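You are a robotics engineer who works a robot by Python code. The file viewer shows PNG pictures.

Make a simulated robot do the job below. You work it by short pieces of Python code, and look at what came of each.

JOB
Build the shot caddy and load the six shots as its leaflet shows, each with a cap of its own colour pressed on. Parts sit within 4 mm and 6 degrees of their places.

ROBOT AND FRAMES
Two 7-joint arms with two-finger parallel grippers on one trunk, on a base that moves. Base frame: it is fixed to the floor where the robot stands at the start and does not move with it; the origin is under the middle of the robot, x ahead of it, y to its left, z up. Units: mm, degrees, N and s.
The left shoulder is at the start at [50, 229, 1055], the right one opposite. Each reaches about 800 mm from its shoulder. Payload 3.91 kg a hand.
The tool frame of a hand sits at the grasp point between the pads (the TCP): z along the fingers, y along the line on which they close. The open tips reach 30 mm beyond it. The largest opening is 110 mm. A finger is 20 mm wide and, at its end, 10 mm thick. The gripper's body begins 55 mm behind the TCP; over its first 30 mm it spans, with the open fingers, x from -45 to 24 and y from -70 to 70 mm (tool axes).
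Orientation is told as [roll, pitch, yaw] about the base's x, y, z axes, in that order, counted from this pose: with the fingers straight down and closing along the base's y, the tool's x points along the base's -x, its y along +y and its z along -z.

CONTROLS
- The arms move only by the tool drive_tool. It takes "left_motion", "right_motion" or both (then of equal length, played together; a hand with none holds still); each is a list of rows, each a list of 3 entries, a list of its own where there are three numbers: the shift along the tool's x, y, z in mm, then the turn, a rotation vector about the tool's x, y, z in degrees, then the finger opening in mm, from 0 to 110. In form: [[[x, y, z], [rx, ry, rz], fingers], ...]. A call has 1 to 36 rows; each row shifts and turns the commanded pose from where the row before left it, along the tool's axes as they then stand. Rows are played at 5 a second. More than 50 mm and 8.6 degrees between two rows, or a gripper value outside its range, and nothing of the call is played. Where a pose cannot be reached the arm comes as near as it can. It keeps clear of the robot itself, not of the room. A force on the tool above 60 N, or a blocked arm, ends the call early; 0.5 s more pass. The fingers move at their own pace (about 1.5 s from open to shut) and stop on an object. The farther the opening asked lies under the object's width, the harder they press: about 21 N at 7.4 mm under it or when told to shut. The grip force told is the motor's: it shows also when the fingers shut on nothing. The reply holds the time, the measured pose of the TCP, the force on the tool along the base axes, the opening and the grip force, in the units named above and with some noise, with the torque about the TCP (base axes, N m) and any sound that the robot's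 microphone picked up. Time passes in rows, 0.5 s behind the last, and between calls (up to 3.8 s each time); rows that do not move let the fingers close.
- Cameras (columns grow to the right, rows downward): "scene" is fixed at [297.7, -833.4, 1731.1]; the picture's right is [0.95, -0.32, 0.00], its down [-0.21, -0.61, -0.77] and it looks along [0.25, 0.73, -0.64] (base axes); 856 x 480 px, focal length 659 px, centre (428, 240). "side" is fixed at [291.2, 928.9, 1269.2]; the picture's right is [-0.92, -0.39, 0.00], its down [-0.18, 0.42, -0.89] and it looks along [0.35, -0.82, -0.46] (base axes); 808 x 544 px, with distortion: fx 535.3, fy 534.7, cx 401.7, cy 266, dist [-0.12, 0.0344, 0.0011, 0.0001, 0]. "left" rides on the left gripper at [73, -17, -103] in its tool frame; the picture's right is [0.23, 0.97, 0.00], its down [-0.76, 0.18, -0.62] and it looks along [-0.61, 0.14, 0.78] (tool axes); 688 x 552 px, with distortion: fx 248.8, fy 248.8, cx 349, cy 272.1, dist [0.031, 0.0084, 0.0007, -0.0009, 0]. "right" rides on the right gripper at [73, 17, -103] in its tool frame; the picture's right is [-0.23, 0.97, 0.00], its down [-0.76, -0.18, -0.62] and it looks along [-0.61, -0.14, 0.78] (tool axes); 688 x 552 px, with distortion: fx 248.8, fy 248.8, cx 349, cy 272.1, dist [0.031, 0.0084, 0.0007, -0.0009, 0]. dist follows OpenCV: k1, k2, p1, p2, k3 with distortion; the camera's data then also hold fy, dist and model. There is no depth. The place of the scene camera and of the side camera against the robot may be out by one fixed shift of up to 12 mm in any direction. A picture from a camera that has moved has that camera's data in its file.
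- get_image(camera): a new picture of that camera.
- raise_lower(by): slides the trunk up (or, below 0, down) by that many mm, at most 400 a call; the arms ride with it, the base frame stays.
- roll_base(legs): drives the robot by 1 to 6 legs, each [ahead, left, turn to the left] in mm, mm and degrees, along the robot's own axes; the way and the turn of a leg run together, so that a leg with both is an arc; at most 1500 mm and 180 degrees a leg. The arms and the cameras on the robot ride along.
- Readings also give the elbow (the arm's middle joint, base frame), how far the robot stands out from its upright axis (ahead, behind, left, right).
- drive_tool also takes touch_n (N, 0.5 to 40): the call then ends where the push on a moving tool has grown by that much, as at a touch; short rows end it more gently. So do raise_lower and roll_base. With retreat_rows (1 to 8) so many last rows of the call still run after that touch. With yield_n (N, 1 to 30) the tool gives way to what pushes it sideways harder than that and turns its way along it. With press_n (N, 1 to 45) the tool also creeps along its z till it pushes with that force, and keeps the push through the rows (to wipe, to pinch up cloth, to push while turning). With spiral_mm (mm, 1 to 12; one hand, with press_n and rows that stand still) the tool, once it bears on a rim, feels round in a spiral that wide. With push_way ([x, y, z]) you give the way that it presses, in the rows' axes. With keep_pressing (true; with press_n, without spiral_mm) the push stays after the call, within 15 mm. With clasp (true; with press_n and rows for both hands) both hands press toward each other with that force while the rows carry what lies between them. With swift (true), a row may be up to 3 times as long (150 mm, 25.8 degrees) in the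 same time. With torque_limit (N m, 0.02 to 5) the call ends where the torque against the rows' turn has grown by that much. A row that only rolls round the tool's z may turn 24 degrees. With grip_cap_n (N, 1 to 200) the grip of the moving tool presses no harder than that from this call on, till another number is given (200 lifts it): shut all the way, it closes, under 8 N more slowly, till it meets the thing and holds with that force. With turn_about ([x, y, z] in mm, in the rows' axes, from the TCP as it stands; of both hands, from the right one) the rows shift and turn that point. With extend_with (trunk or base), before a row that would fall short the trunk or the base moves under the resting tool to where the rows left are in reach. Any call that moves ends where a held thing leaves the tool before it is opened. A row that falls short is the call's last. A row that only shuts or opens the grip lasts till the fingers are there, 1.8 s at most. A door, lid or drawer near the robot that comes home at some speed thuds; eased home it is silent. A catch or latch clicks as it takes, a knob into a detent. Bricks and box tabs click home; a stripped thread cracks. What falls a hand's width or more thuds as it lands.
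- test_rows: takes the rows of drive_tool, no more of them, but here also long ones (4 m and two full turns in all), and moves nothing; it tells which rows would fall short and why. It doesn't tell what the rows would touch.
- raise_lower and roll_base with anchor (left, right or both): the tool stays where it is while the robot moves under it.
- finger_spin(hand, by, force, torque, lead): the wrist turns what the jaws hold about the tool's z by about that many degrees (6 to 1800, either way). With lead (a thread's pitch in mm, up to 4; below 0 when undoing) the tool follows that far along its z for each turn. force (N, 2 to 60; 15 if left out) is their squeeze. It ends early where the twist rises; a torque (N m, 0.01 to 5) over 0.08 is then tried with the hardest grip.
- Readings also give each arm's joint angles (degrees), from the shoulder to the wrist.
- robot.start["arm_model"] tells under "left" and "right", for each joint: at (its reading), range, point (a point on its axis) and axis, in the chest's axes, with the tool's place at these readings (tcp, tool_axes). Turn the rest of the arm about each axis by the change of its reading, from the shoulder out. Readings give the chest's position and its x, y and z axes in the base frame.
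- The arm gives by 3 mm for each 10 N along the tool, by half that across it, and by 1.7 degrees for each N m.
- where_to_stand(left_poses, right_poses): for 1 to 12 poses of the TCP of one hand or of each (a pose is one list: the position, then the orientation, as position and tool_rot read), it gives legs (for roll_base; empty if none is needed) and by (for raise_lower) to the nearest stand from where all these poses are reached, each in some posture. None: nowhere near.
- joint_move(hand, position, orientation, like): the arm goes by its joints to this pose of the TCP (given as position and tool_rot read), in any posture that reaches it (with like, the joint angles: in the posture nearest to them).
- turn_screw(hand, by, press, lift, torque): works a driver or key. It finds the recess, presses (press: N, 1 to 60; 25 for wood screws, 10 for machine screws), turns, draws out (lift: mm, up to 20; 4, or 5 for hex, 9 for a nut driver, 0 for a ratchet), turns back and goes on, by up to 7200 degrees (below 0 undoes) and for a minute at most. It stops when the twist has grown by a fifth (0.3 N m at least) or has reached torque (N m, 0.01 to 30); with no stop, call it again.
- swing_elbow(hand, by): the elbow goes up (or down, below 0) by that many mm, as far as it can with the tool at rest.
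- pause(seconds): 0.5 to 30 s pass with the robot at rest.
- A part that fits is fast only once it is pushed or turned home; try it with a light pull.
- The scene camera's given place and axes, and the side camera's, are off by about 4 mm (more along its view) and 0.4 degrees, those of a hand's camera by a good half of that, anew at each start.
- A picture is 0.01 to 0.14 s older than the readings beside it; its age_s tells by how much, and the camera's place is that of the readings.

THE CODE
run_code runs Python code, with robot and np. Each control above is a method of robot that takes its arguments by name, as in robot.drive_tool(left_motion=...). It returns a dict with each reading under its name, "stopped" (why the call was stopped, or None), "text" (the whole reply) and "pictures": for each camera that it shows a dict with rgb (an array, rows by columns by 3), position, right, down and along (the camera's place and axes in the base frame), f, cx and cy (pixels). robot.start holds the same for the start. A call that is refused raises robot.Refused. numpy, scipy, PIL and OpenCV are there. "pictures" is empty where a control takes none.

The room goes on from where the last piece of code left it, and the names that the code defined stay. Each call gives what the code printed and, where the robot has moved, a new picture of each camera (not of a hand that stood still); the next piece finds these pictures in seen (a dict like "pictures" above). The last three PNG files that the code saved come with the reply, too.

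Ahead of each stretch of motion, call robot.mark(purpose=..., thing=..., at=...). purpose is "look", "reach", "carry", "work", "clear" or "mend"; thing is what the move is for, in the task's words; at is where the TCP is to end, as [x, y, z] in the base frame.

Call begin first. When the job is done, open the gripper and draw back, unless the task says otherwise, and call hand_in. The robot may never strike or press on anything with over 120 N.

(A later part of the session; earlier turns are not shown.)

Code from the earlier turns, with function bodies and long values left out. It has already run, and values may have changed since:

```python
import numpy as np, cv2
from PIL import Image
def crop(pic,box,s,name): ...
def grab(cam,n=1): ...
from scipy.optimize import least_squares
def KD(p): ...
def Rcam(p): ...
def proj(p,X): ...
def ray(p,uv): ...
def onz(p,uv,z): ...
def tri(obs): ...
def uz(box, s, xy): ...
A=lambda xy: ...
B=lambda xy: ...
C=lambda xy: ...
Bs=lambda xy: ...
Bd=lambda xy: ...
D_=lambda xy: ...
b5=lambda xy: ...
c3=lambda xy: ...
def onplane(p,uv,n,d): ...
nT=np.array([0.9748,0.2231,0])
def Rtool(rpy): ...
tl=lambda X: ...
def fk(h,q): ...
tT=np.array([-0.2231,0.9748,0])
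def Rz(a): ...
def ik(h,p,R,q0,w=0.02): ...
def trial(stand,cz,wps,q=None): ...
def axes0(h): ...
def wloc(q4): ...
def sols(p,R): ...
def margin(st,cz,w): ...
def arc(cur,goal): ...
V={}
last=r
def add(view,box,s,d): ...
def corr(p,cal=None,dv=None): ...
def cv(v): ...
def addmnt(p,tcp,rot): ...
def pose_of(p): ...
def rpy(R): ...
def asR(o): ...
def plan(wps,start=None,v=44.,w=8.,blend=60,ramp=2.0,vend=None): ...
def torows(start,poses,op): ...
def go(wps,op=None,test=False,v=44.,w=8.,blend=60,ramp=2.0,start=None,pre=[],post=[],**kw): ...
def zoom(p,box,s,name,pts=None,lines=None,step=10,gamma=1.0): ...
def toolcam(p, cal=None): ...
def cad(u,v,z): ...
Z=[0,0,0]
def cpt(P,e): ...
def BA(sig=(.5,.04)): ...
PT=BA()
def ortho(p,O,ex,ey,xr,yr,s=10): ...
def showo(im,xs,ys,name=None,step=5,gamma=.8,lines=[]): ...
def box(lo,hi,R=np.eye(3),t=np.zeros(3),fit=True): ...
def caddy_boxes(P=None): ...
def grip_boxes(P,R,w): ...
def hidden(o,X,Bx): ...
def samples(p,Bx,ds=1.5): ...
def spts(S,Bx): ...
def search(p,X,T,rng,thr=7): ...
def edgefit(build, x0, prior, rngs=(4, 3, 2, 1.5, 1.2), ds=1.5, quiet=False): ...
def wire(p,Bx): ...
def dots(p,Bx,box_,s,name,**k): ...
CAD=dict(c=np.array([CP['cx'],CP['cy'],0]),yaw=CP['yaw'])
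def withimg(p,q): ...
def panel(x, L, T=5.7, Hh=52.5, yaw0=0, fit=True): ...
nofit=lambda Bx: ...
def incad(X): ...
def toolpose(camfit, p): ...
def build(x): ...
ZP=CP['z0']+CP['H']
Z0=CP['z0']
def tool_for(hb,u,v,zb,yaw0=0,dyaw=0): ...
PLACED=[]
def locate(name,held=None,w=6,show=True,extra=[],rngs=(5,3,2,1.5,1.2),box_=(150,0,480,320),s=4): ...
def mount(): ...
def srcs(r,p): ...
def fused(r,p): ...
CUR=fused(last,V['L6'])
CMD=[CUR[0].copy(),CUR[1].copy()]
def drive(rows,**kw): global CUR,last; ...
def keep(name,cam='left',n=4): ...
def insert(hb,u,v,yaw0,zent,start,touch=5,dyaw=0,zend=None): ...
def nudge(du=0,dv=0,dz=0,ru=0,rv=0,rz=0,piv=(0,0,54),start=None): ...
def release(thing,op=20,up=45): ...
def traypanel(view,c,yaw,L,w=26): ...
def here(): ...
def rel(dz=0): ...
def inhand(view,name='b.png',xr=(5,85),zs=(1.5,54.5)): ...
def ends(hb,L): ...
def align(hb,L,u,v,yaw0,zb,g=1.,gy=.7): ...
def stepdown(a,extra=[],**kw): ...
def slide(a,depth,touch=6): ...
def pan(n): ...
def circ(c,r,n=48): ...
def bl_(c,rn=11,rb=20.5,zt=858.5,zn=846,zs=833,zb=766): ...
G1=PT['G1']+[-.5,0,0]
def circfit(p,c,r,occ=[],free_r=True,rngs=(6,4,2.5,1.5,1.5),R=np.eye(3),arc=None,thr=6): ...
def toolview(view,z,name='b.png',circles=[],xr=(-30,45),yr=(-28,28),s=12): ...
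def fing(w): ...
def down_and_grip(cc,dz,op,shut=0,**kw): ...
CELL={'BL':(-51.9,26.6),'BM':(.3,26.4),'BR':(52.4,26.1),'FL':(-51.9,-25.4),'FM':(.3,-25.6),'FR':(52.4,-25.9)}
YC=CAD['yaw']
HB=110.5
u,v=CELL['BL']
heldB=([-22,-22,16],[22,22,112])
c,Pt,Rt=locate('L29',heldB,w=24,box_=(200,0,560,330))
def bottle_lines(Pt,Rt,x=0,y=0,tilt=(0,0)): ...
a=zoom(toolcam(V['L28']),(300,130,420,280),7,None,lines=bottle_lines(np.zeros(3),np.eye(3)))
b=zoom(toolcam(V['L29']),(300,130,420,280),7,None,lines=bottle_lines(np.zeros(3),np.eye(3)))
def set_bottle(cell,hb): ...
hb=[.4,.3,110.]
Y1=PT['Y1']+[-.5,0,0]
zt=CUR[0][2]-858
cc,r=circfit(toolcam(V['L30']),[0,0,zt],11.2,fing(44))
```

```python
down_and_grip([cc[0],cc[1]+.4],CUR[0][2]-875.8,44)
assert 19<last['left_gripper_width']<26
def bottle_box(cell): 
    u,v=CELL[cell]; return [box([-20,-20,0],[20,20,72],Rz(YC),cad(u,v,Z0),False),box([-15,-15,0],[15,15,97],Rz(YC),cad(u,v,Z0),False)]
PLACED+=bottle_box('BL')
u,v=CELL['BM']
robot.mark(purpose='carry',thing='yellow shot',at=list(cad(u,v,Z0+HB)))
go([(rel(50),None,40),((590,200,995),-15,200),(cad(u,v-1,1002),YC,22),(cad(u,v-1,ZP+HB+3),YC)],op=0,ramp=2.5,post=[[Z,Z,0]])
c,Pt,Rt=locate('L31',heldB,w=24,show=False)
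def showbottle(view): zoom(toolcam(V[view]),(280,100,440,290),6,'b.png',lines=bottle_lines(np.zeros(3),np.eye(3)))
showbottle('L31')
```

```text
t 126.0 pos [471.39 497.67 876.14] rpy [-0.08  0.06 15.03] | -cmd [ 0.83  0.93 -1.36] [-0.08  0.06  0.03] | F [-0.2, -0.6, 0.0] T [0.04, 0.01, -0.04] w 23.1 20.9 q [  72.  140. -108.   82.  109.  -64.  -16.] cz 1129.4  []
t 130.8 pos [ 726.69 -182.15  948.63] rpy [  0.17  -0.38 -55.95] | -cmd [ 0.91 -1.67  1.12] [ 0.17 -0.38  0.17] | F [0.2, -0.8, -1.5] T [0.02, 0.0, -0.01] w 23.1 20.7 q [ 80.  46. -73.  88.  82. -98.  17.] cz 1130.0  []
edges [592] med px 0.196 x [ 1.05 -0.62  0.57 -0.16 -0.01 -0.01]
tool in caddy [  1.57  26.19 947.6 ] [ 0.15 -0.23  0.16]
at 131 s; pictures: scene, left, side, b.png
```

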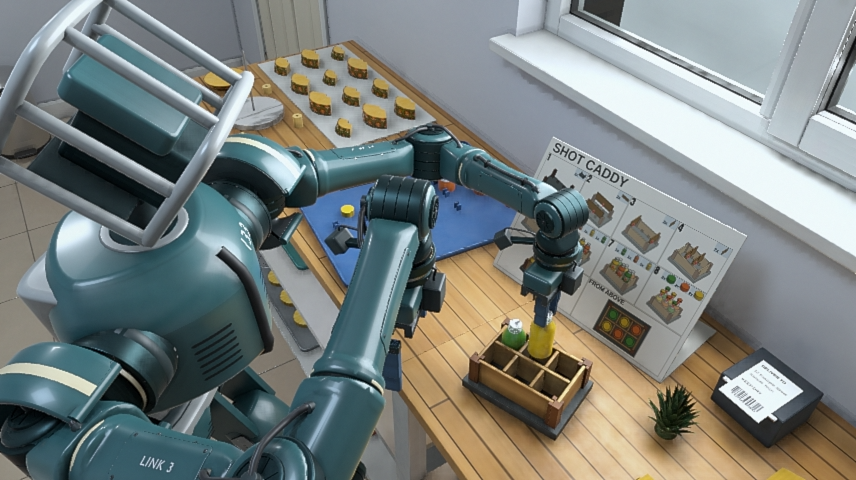

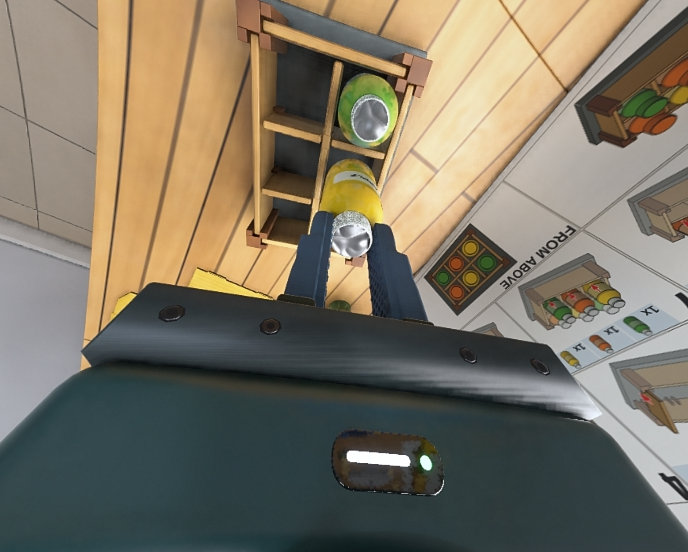

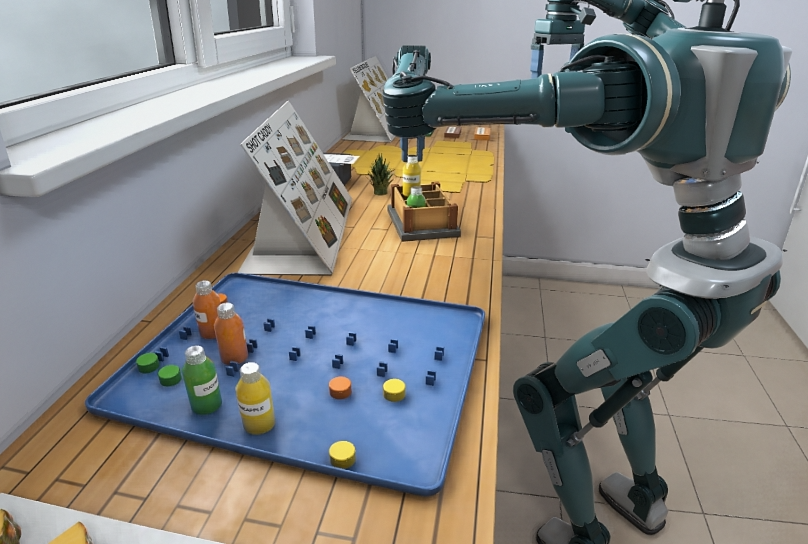

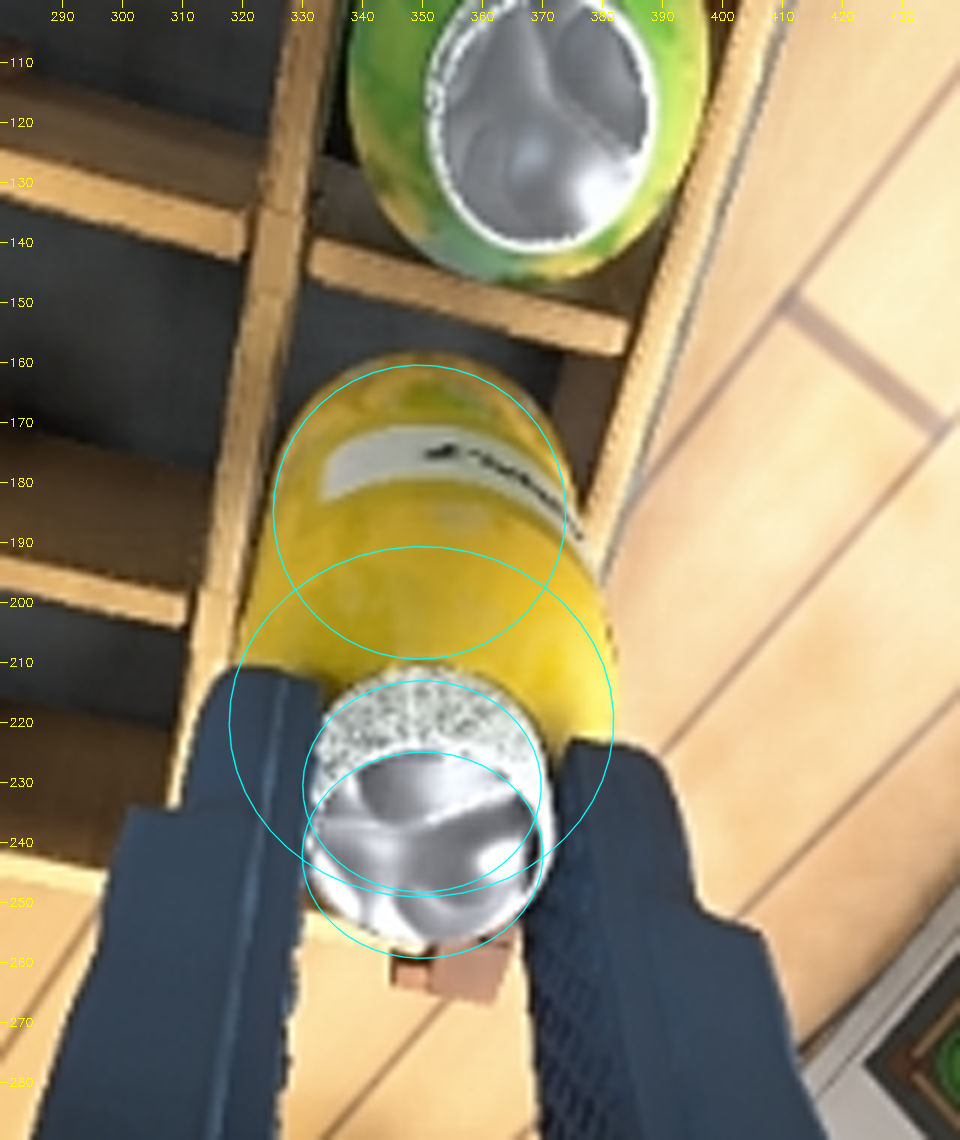

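```python
hb=[.9,.3,110.5]
set_bottle('BM',hb)
assert CUR[0][2]-hb[2]<Z0+3
release('yellow shot',op=36,up=30)
PLACED+=bottle_box('BM')
items=dict(O1=(775,421,876),O1u=(775,421,960),O2=(851,381,876),G2=(743,523,876),G2u=(743,523,960),Y2=(655,522,876),Y2u=(655,522,960),cY1=(528,530,799),cY1u=(528,530,860),cY2=(518,399,799),cY2u=(518,399,860),cO1=(588,424,799),cO2=(897,307,799),cG1=(828,503,799),cG2=(881,494,799),BR=(*cad(52,26,0)[:2],890),BRu=(*cad(52,26,0)[:2],1000),FR=(*cad(52,-26,0)[:2],890),mid=(640,130,1000))
for ks in [list(items)[:12],['cG2','cG1','cO2','FR','BR','cY1','cY2'],['cG2','FR'],['cG1','cO2','FR','BR','cY1','cY2','G2','O2']]:
    print(ks,robot.where_to_stand(left_poses=[[*map(float,items[k]),0,0,0] for k in ks])['text'].replace('\n',' '))
sdn=corr(dict(grab('side',4),cam='side')); Rb=Rz(-32.4); cb=np.array([148,-123,0])
zoom(sdn,(490,230,808,544),4,'a.png',step=20)
zoom(cv('L27'),(40,0,340,140),4,'b.png',step=20)
zoom(cv('L1'),(200,0,340,80),6,'c.png',step=20)
```

```text
ends [[  0.6   26.78 837.1 ]
 [  1.1   26.78 837.1 ]
 [  1.6   26.79 837.1 ]] dyaw 0.0
t 134.3 pos [ 725.89 -181.01  890.08] rpy [  0.21  -0.33 -55.92] | -cmd [ 0.89 -0.99  0.  ] [ 0.21 -0.33  0.2 ] | F [0.2, -0.4, 0.7] T [0.02, 0.04, 0.0] w 23.1 21.2 q [ 74.  46. -75.  87.  78. -92.  16.] cz 1129.9 STOP stopped in row 7 (left hand): the force on the tool changed by as much []
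bottom z 779.5763930600959
t 135.8 pos [ 726.05 -181.34  920.16] rpy [  0.18  -0.28 -55.91] | -cmd [ 1.04 -1.32  0.08] [ 0.18 -0.28  0.21] | F [0.0, 0.2, 0.4] T [0.01, 0.03, 0.01] w 36.1 0.1 q [ 76.  46. -73.  88.  80. -96.  16.] cz 1130.0  []
['O1', 'O1u', 'O2', 'G2', 'G2u', 'Y2', 'Y2u', 'cY1', 'cY1u', 'cY2', 'cY2u', 'cO1'] legs: [[-225.0, 225.0, 0.0], [0.0, 0.0, -15.0]] by: 0.0
['cG2', 'cG1', 'cO2', 'FR', 'BR', 'cY1', 'cY2'] legs: None by: None
['cG2', 'FR'] legs: None by: None
['cG1', 'cO2', 'FR', 'BR', 'cY1', 'cY2', 'G2', 'O2'] legs: None by: None
at 136 s; pictures: scene, left, side, a.png, b.png, c.png
```

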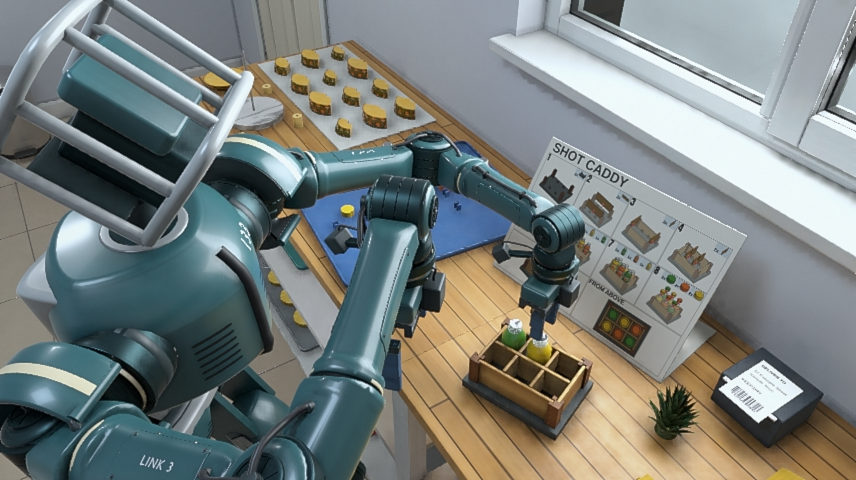

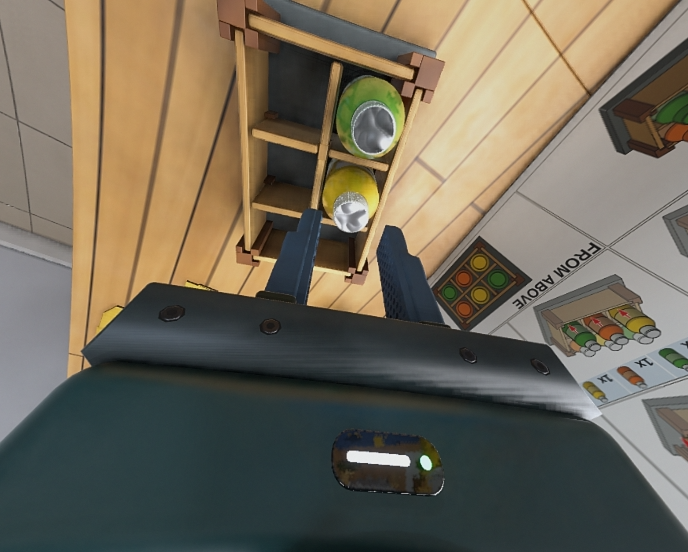

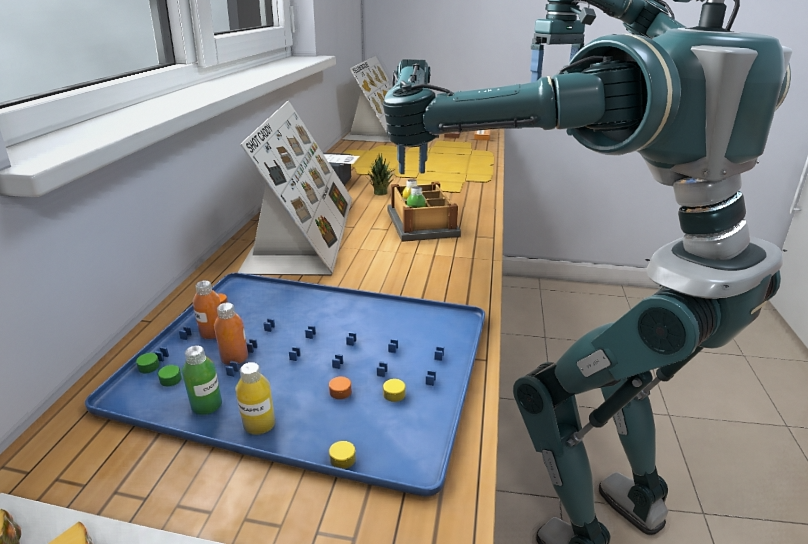

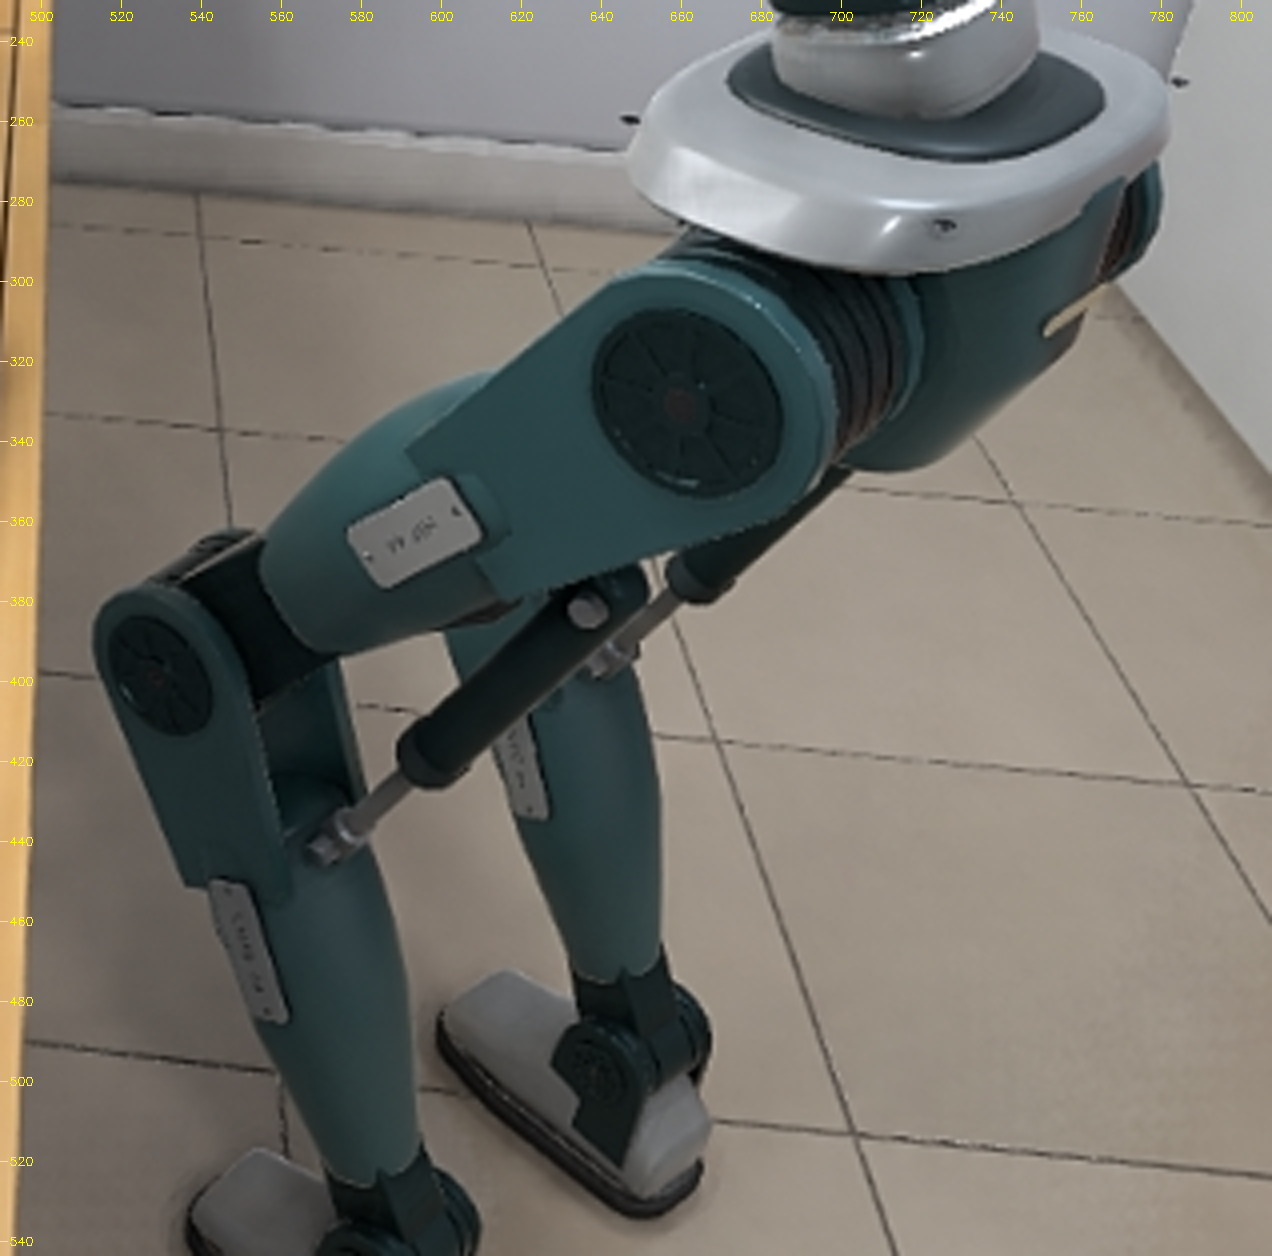

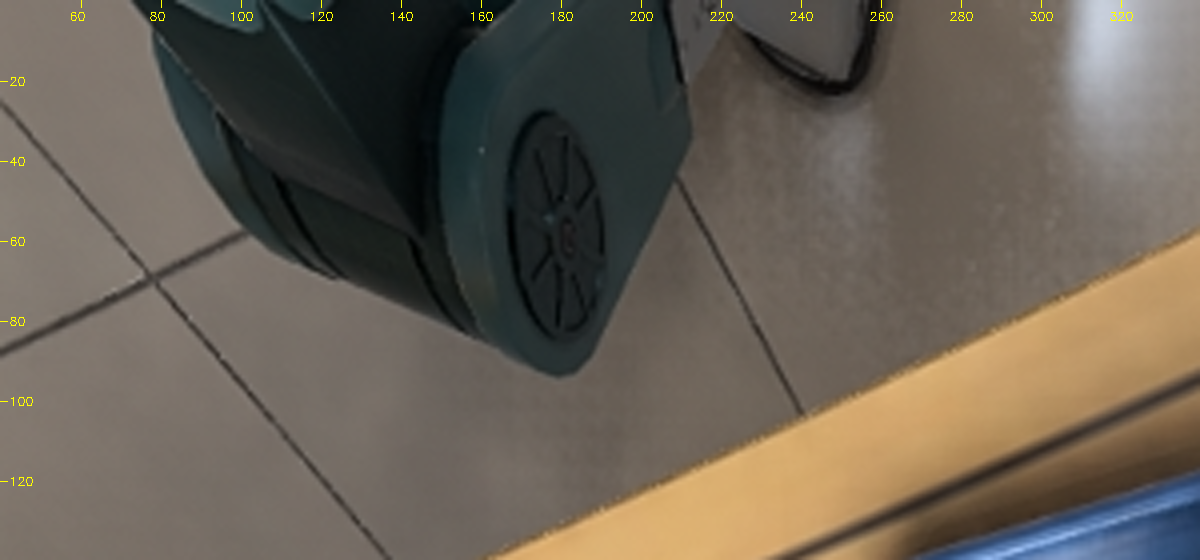

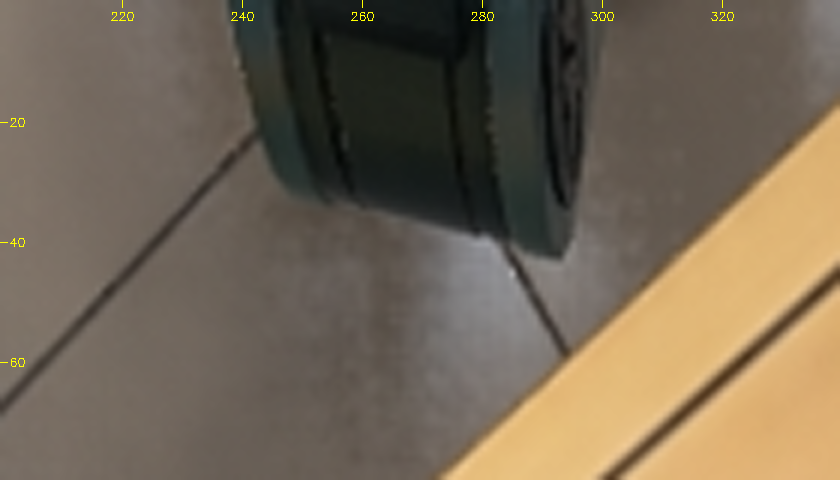

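```python
inrob=lambda X:(np.atleast_2d(X)-cb)@Rb
a4=lambda xy:uz((490,230),4,xy); b4=lambda xy:uz((40,0),4,xy)
hub,e=tri([(sdn,a4((158,675))),(cv('L27'),b4((568,238))),(cv('L1'),uz((200,0),6,(571,50)))]); print('knee hub',inrob(hub),e)
ny=Rb[:,1]; dy=hub@ny
print('knee rim',inrob(onplane(sdn,[a4((94,645)),a4((140,588))],ny,dy-5)),inrob(onplane(cv('L27'),[b4((563,376))],ny,dy-5)))
print('hip hub',inrob(onplane(sdn,[a4((683,403)),a4((838,420))],ny,dy+10)), inrob(onplane(sdn,[a4((683,403))],ny,dy+30)))
print('foot',inrob(onz(cv('L27'),[b4((845,93))],5)),inrob(onz(sdn,[a4((186,1225)),a4((437,1030)),a4((640,1218))],5)))
ed=onz(cv('L27'),[b4((500,555)),b4((1200,230))],760); print('table edge',ed,ed@nT, onz(cv('L30'),[(420,8),(680,95)],760)@nT)
for z in (700,720,735): print(z,onz(cv('L0'),[(100,203),(400,207),(600,205)],z)@nT)
KN=inrob(hub)[0]
res=[]
for hd in range(-70,-39,3):
    th=np.radians(hd-12.9)
    for kn in (425,440):
      cn=kn-((KN[0]+52)*np.cos(th)+KN[1]*abs(np.sin(th)))
      for t in range(0,161,15):
        c_=cn*nT+t*tT
        for cz in [1080,1130]:
            st=(c_[0],c_[1],hd); M={k:margin(st,cz,w) for k,w in items.items()}
            bad=[k for k,(m,d) in M.items() if m<4 or d>600 or d<245]
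            res.append((len(bad),hd,kn,t,cz,c_[:2].round(),bad,int(M['cG2'][1]),int(M['BR'][1]),int(min(m for m,d in M.values() if m>-90))))
res.sort(key=lambda r:(r[0],r[2]))
for r in res[:30]: print(r)
```

```text
knee hub [[151.28 193.74 444.62]] [array([-0.3,  0.1]), array([-0.5, -0.2]), array([ 0. , -0.2])]
knee rim [[204.06 188.74 427.77]
 [176.34 188.74 488.96]] [[204.89 188.74 433.93]]
hip hub [[-103.08  203.74  776.17]
 [-164.74  203.74  802.17]] [[-112.14  223.74  789.15]]
foot [[ 74.01 163.91   5.  ]] [[  76.68  165.46    5.  ]
 [  79.48  -99.99    5.  ]
 [-104.06  -82.31    5.  ]]
table edge [[446.32  72.2  760.  ]
 [410.39 226.78 760.  ]] [451.18 450.64] [456.44 453.24]
700 [465.89 466.94 465.82]
720 [457.06 458.06 457.  ]
735 [450.44 451.4  450.38]
(1, -61, 425, 105, 1130, array([154., 143.]), ['Y2u'], 593, 576, 1)
(1, -58, 425, 60, 1130, array([158.,  98.]), ['cG2'], 611, 551, 4)
(1, -58, 425, 75, 1130, array([154., 112.]), ['cG2'], 606, 564, 4)
(1, -58, 425, 105, 1130, array([148., 141.]), ['Y2u'], 598, 590, 1)
(1, -55, 425, 15, 1130, array([161.,  52.]), ['cG2'], 629, 527, 5)
(1, -55, 425, 30, 1130, array([158.,  67.]), ['cG2'], 624, 540, 6)
(1, -55, 425, 45, 1130, array([155.,  82.]), ['cG2'], 619, 553, 5)
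(1, -55, 425, 75, 1130, array([148., 111.]), ['cG2'], 610, 578, 4)
(1, -52, 425, 15, 1130, array([156.,  51.]), ['cG2'], 632, 542, 6)
(1, -52, 425, 30, 1130, array([153.,  66.]), ['cG2'], 627, 554, 6)
(1, -52, 425, 45, 1130, array([149.,  80.]), ['cG2'], 623, 567, 5)
(1, -52, 425, 60, 1130, array([146.,  95.]), ['cG2'], 618, 580, 5)
(1, -52, 425, 75, 1130, array([142., 110.]), ['cG2'], 614, 593, 5)
(1, -49, 425, 15, 1130, array([151.,  50.]), ['cG2'], 636, 556, 6)
(1, -49, 425, 30, 1130, array([148.,  65.]), ['cG2'], 631, 569, 6)
(1, -49, 425, 45, 1130, array([144.,  79.]), ['cG2'], 627, 581, 6)
(1, -49, 425, 60, 1130, array([141.,  94.]), ['cG2'], 623, 594, 6)
(1, -46, 425, 30, 1130, array([144.,  64.]), ['cG2'], 635, 583, 7)
(1, -43, 425, 30, 1130, array([140.,  63.]), ['cG2'], 639, 597, 8)
(1, -58, 440, 75, 1130, array([169., 116.]), ['Y2u'], 592, 557, 2)
(1, -55, 440, 30, 1130, array([173.,  70.]), ['cG2'], 610, 532, 5)
(1, -55, 440, 75, 1130, array([163., 114.]), ['Y2u'], 596, 571, 2)
(1, -52, 440, 0, 1130, array([174.,  40.]), ['cG2'], 624, 521, 7)
(1, -52, 440, 15, 1130, array([170.,  54.]), ['cG2'], 619, 534, 6)
(1, -52, 440, 60, 1130, array([160.,  98.]), ['cG2'], 604, 573, 4)
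(1, -49, 440, 0, 1130, array([169.,  39.]), ['cG2'], 627, 536, 6)
(1, -49, 440, 15, 1130, array([166.,  53.]), ['cG2'], 622, 548, 5)
(1, -49, 440, 30, 1130, array([162.,  68.]), ['cG2'], 617, 561, 5)
(1, -49, 440, 45, 1130, array([159.,  83.]), ['cG2'], 613, 574, 5)
(1, -49, 440, 60, 1130, array([156.,  97.]), ['cG2'], 609, 587, 4)
at 136 s; pictures: none, as the robot has not moved
```

```python
CMD[0]=CMD[0]+[.5,-.3,0]
O1=PT['O1']+[0,-1.2,0]
wp=[(rel(10),None,10),((670,130,935),-20,200),((O1[0],O1[1],925),15,25),((O1[0],O1[1],900),15)]
go(wp+[((O1[0],O1[1],876),15),((O1[0],O1[1],920),15),((660,150,995),-15)],op=44,test=True)
robot.mark(purpose='reach',thing='orange shot',at=[O1[0],O1[1],876])
go(wp,op=44,ramp=2.5)
def seeneck(view,w=44):
    keep(view); zt=CUR[0][2]-858.5
    cc,r=circfit(toolcam(V[view]),[0,0,zt],11.2,fing(w)); toolview(view,zt,circles=[(cc[0],cc[1],r)]); print(CUR[0]+CUR[1]@cc); return cc
cc=seeneck('L32')
```

```text
25 every row is in reach
t 139.8 pos [773.8  421.5  899.71] rpy [-0.19 -0.03 14.88] | -cmd [-0.98  2.04 -0.29] [-0.19 -0.03 -0.12] | F [0.8, -0.8, -0.3] T [-0.02, 0.04, -0.02] w 43.9 0.1 q [ 63.  87. -74.  32.  99. -83.  -8.] cz 1131.4  []
circle [-0.9  -1.27 41.21] r 11.37 n 88 med 0.13999999999999999
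[775.05 420.38 858.5 ]
at 140 s; pictures: scene, left, side, b.png
```

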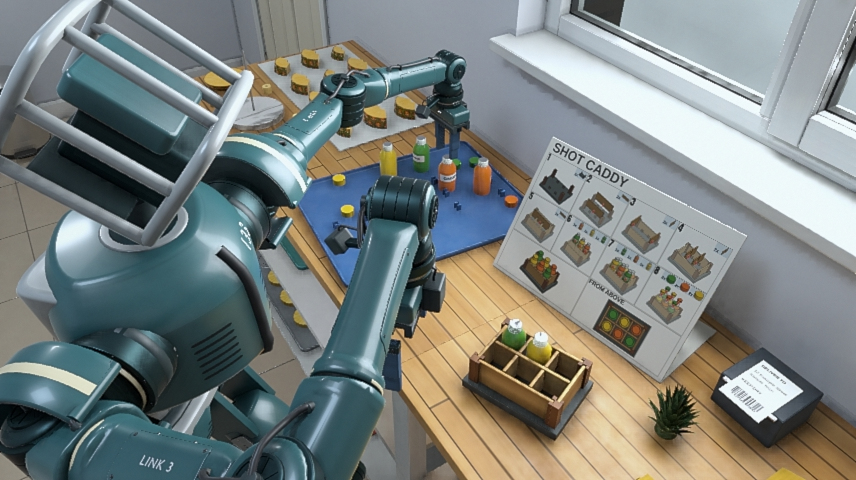

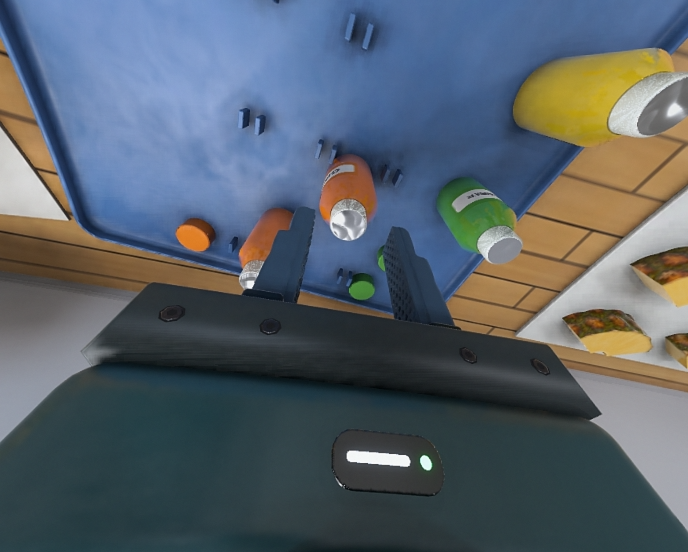

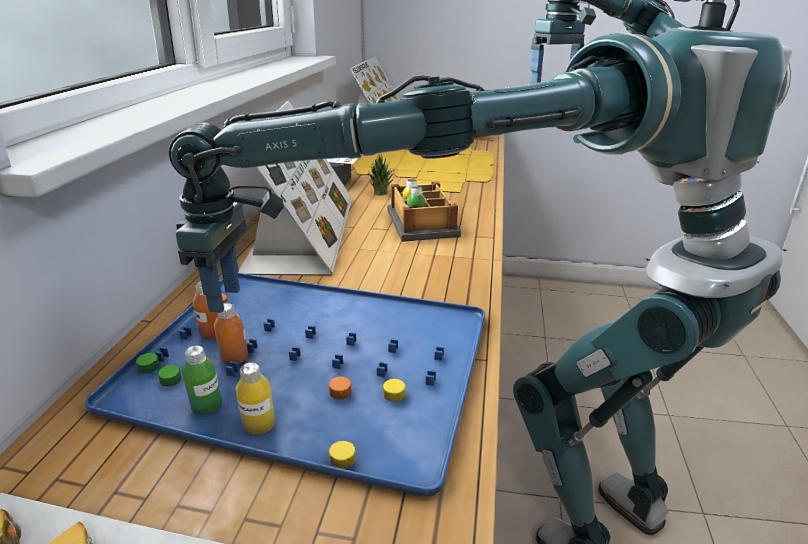

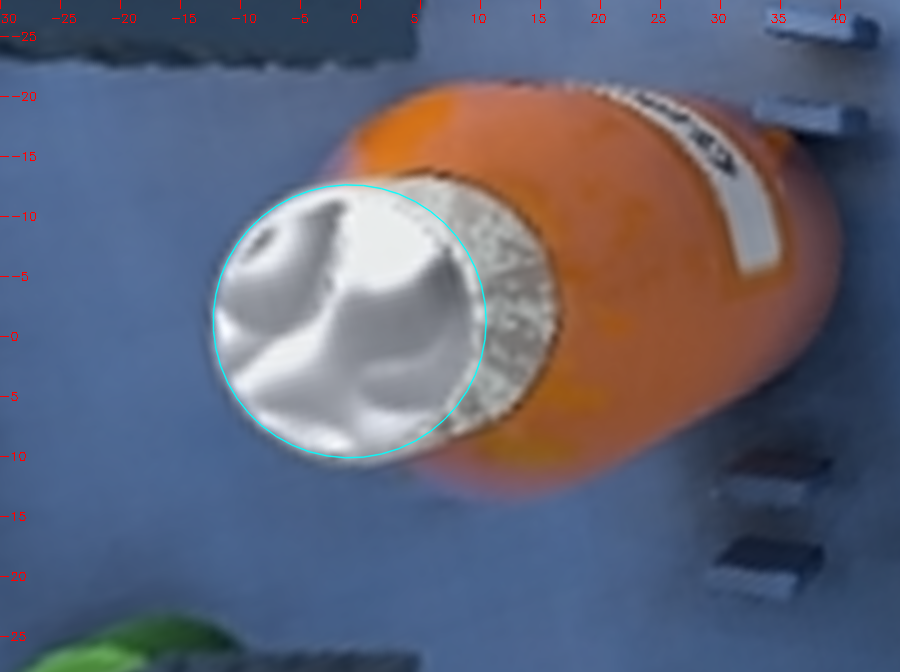

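```python
def carry_bottle(cell,thing,via,view,zc=1002):
    u,v=CELL[cell]
    robot.mark(purpose='carry',thing=thing,at=list(cad(u,v,Z0+HB)))
    go([(rel(55),None,28)]+via+[(cad(u-.8,v-1,zc),YC,22),(cad(u-.8,v-1,ZP+HB+3),YC)],op=0,ramp=2.5,post=[[Z,Z,0]])
    o=locate(view,heldB,w=24,show=False); showbottle(view); return o
down_and_grip([cc[0]-.3,cc[1]],CUR[0][2]-876,44)
assert 19<last['left_gripper_width']<26
c,Pt,Rt=carry_bottle('BR','orange shot',[((670,130,998),-20,200)],'L33')
```

```text
t 141.5 pos [775.68 420.66 875.65] rpy [-0.1  -0.04 14.86] | -cmd [-0.58  2.11 -0.64] [-0.1  -0.04 -0.14] | F [-0.1, 0.0, 0.3] T [0.03, -0.02, 0.03] w 22.9 21.1 q [ 59.  85. -76.  30. 103. -80. -10.] cz 1131.4  []
t 146.0 pos [ 753.57 -222.66  947.25] rpy [  0.13  -0.01 -56.17] | -cmd [-0.54  0.58 -0.25] [ 0.13 -0.01 -0.05] | F [0.2, -0.4, -0.2] T [0.0, -0.03, -0.03] w 22.9 20.6 q [ 81.  36. -74.  74.  80. -98.  12.] cz 1130.9  []
edges [243] med px 0.144 x [ 1.02  1.26 -0.85  0.   -0.01 -0.45]
tool in caddy [ 51.02  26.13 948.71] [ 0.41  0.06 -0.4 ]
at 146 s; pictures: scene, left, side, b.png
```

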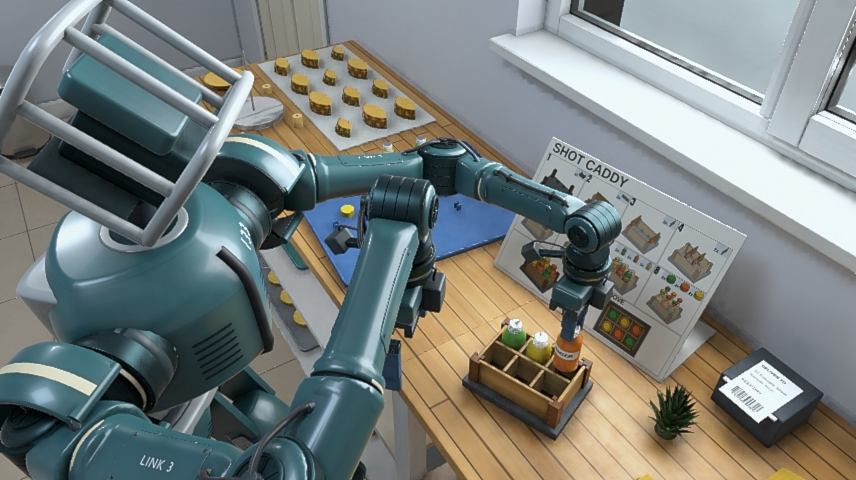

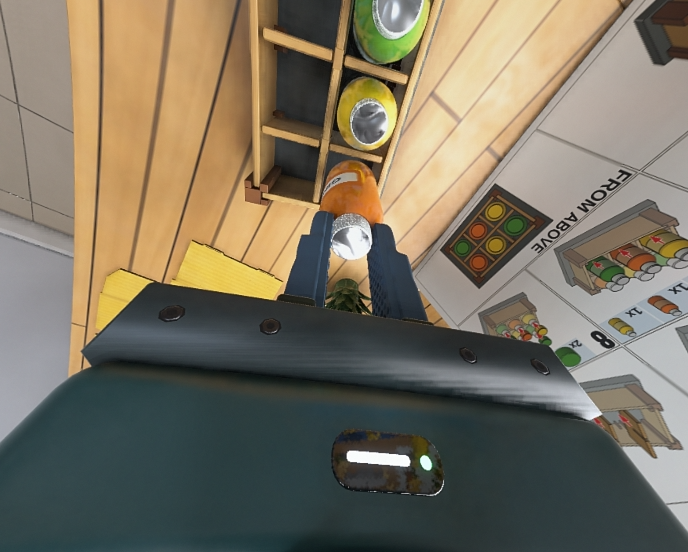

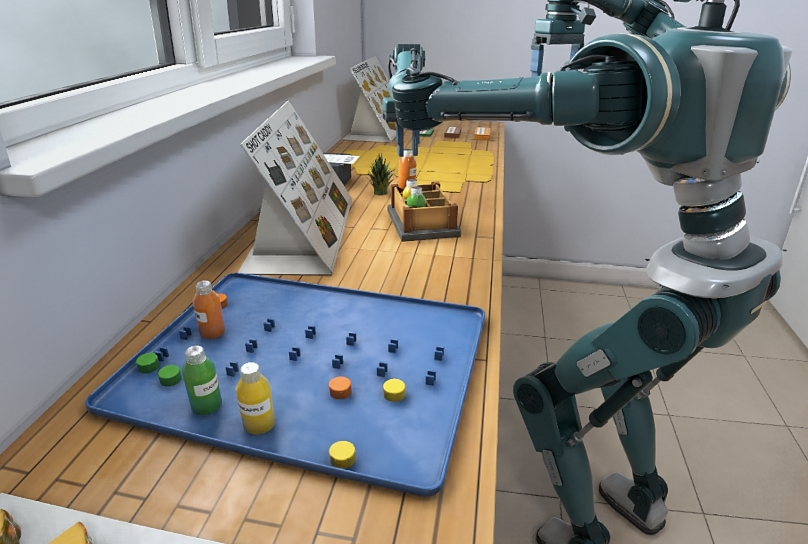

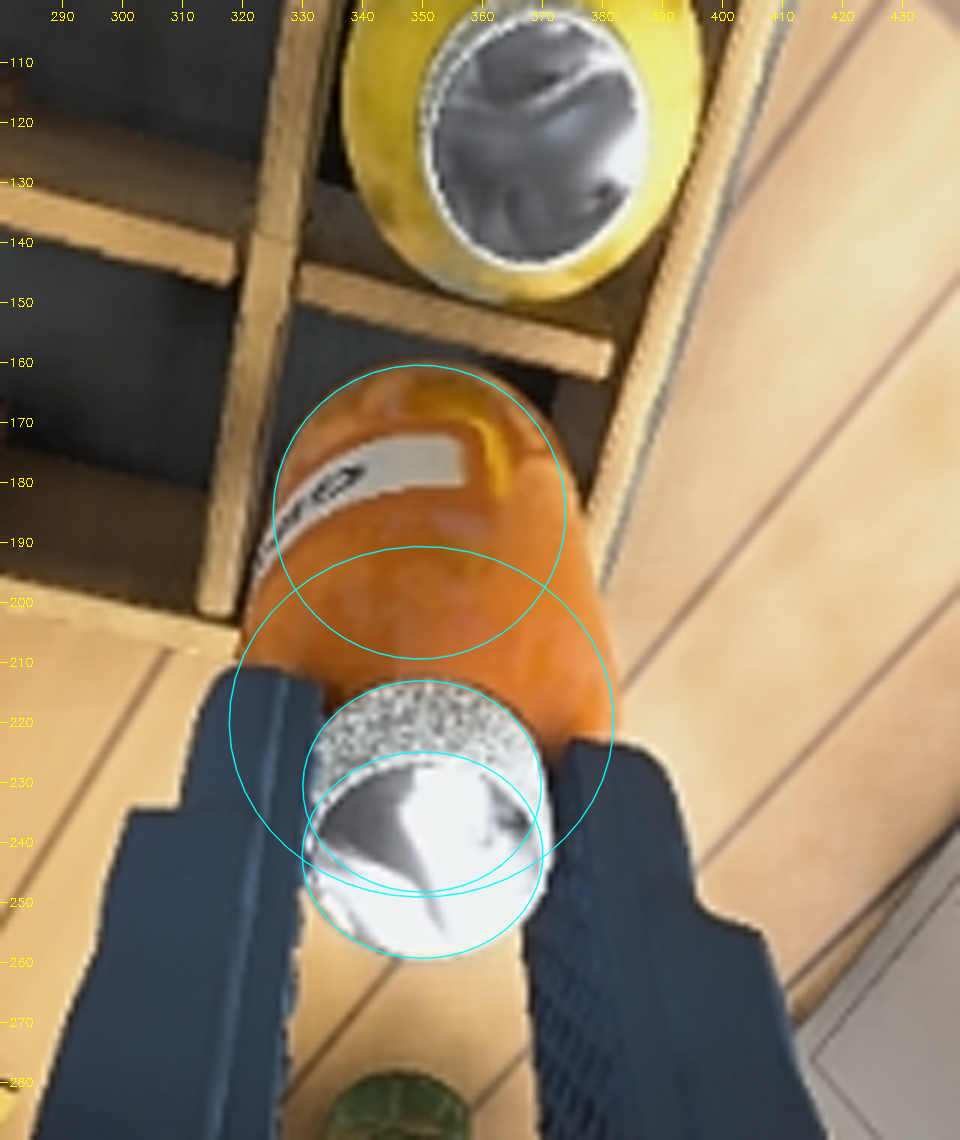

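```python
hb=[0,.3,110.2]
set_bottle('BR',hb)
assert CUR[0][2]-hb[2]<Z0+3
release('orange shot',op=36,up=28)
PLACED+=bottle_box('BR')
Y2=PT['Y2']+[-.5,-1.5,0]
robot.mark(purpose='reach',thing='yellow shot',at=[Y2[0],Y2[1],876])
go([(rel(10),None,10),((640,150,935),-15,200),((Y2[0],Y2[1],925),20,25),((Y2[0],Y2[1],900),20)],op=44,ramp=2.5)
cc=seeneck('L34')
```

```text
ends [[ 50.42  27.23 838.52]
 [ 50.92  27.23 838.52]
 [ 51.42  27.22 838.52]] dyaw 0.0
t 149.5 pos [ 752.49 -224.99  888.44] rpy [  0.08  -0.04 -56.16] | -cmd [-1.51  0.11  0.  ] [ 0.08 -0.04 -0.04] | F [0.3, 0.1, 0.4] T [0.02, 0.02, 0.01] w 22.9 21.1 q [ 75.  36. -75.  72.  76. -93.  11.] cz 1130.4 STOP stopped in row 7 (left hand): the force on the tool changed by as much []
bottom z 778.2432409568138
t 150.8 pos [ 753.15 -225.46  916.48] rpy [  0.09  -0.04 -56.18] | -cmd [-0.85 -0.37  0.04] [ 0.09 -0.04 -0.06] | F [0.6, 0.6, -0.4] T [0.0, -0.02, -0.01] w 35.9 0.1 q [ 78.  36. -73.  73.  78. -96.  12.] cz 1130.4  []
t 155.4 pos [654.55 522.53 898.79] rpy [-0.15 -0.05 19.92] | -cmd [-0.08  1.91 -1.2 ] [-0.15 -0.05 -0.08] | F [-0.6, 0.1, 0.5] T [-0.01, 0.01, -0.01] w 44.2 0.0 q [ 71. 105. -99.  38. 115. -77. -17.] cz 1128.3  []
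circle [ 0.48 -0.09 40.29] r 11.38 n 90 med 0.244
[654.2  522.19 858.5 ]
at 155 s; pictures: scene, left, side, b.png
```

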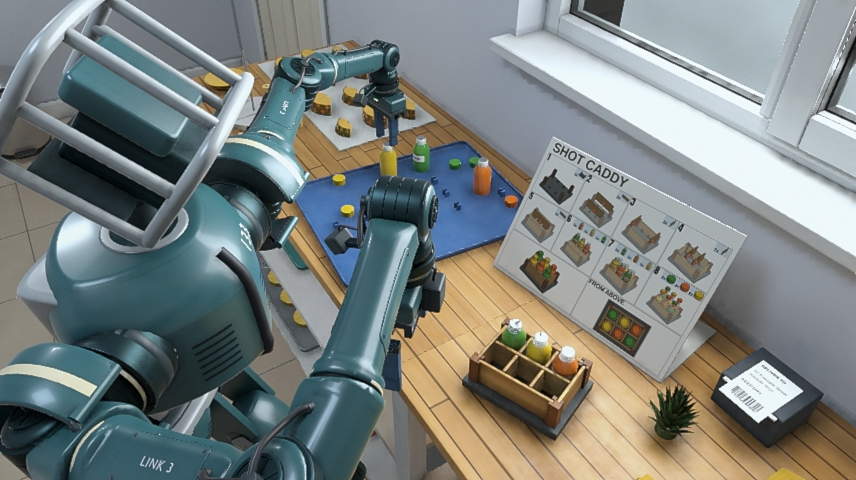

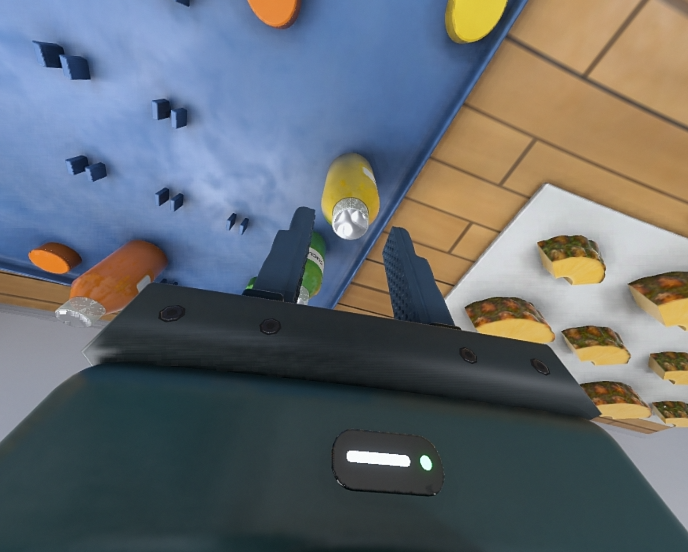

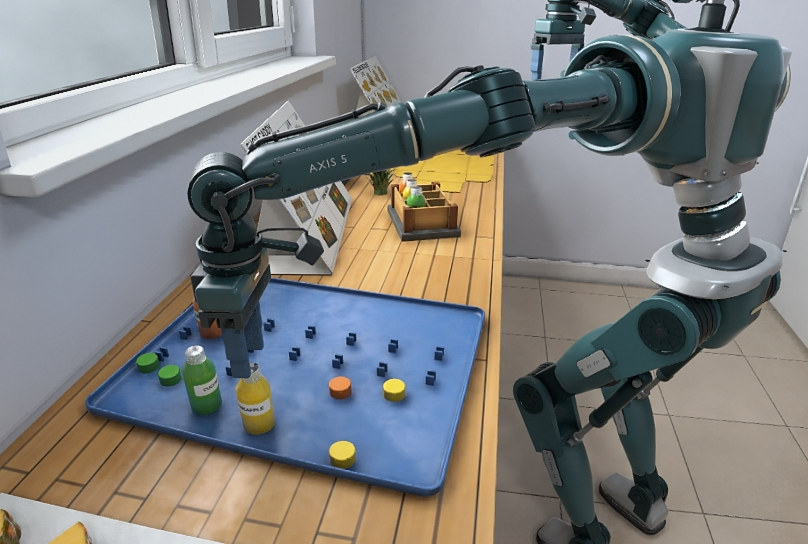

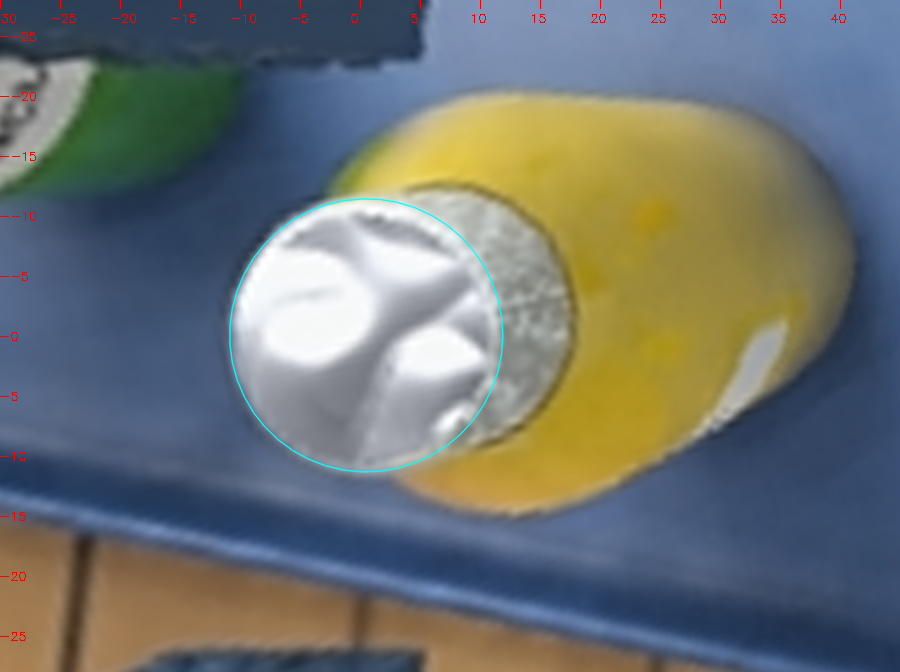

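```python
down_and_grip(cc,CUR[0][2]-875.5,44)
assert 19<last['left_gripper_width']<26
c,Pt,Rt=carry_bottle('FL','yellow shot',[((630,150,990),-15,200)],'L35',zc=995)
```

```text
t 156.9 pos [653.67 521.67 875.07] rpy [-0.18 -0.14 19.85] | -cmd [-0.54  1.3  -1.63] [-0.18 -0.14 -0.15] | F [-0.4, 1.2, -0.5] T [-0.05, 0.04, -0.04] w 23.1 21.2 q [  74.  103. -107.   38.  119.  -74.  -18.] cz 1128.2  []
t 161.5 pos [ 653.87 -166.57  946.58] rpy [  0.31  -0.13 -56.26] | -cmd [ 0.65 -1.21 -0.92] [ 0.31 -0.13 -0.14] | F [0.5, 0.0, 0.4] T [0.02, 0.05, 0.03] w 23.1 21.7 q [  74.   51.  -70.  107.   83. -101.   29.] cz 1131.7  []
edges [469] med px 0.22799999999999998 x [-0.23 -0.38 -0.05 -0.   -0.18 -0.  ]
tool in caddy [-51.68 -26.45 946.39] [ 0.45 -0.1  -0.03]
at 161 s; pictures: scene, left, side, b.png
```

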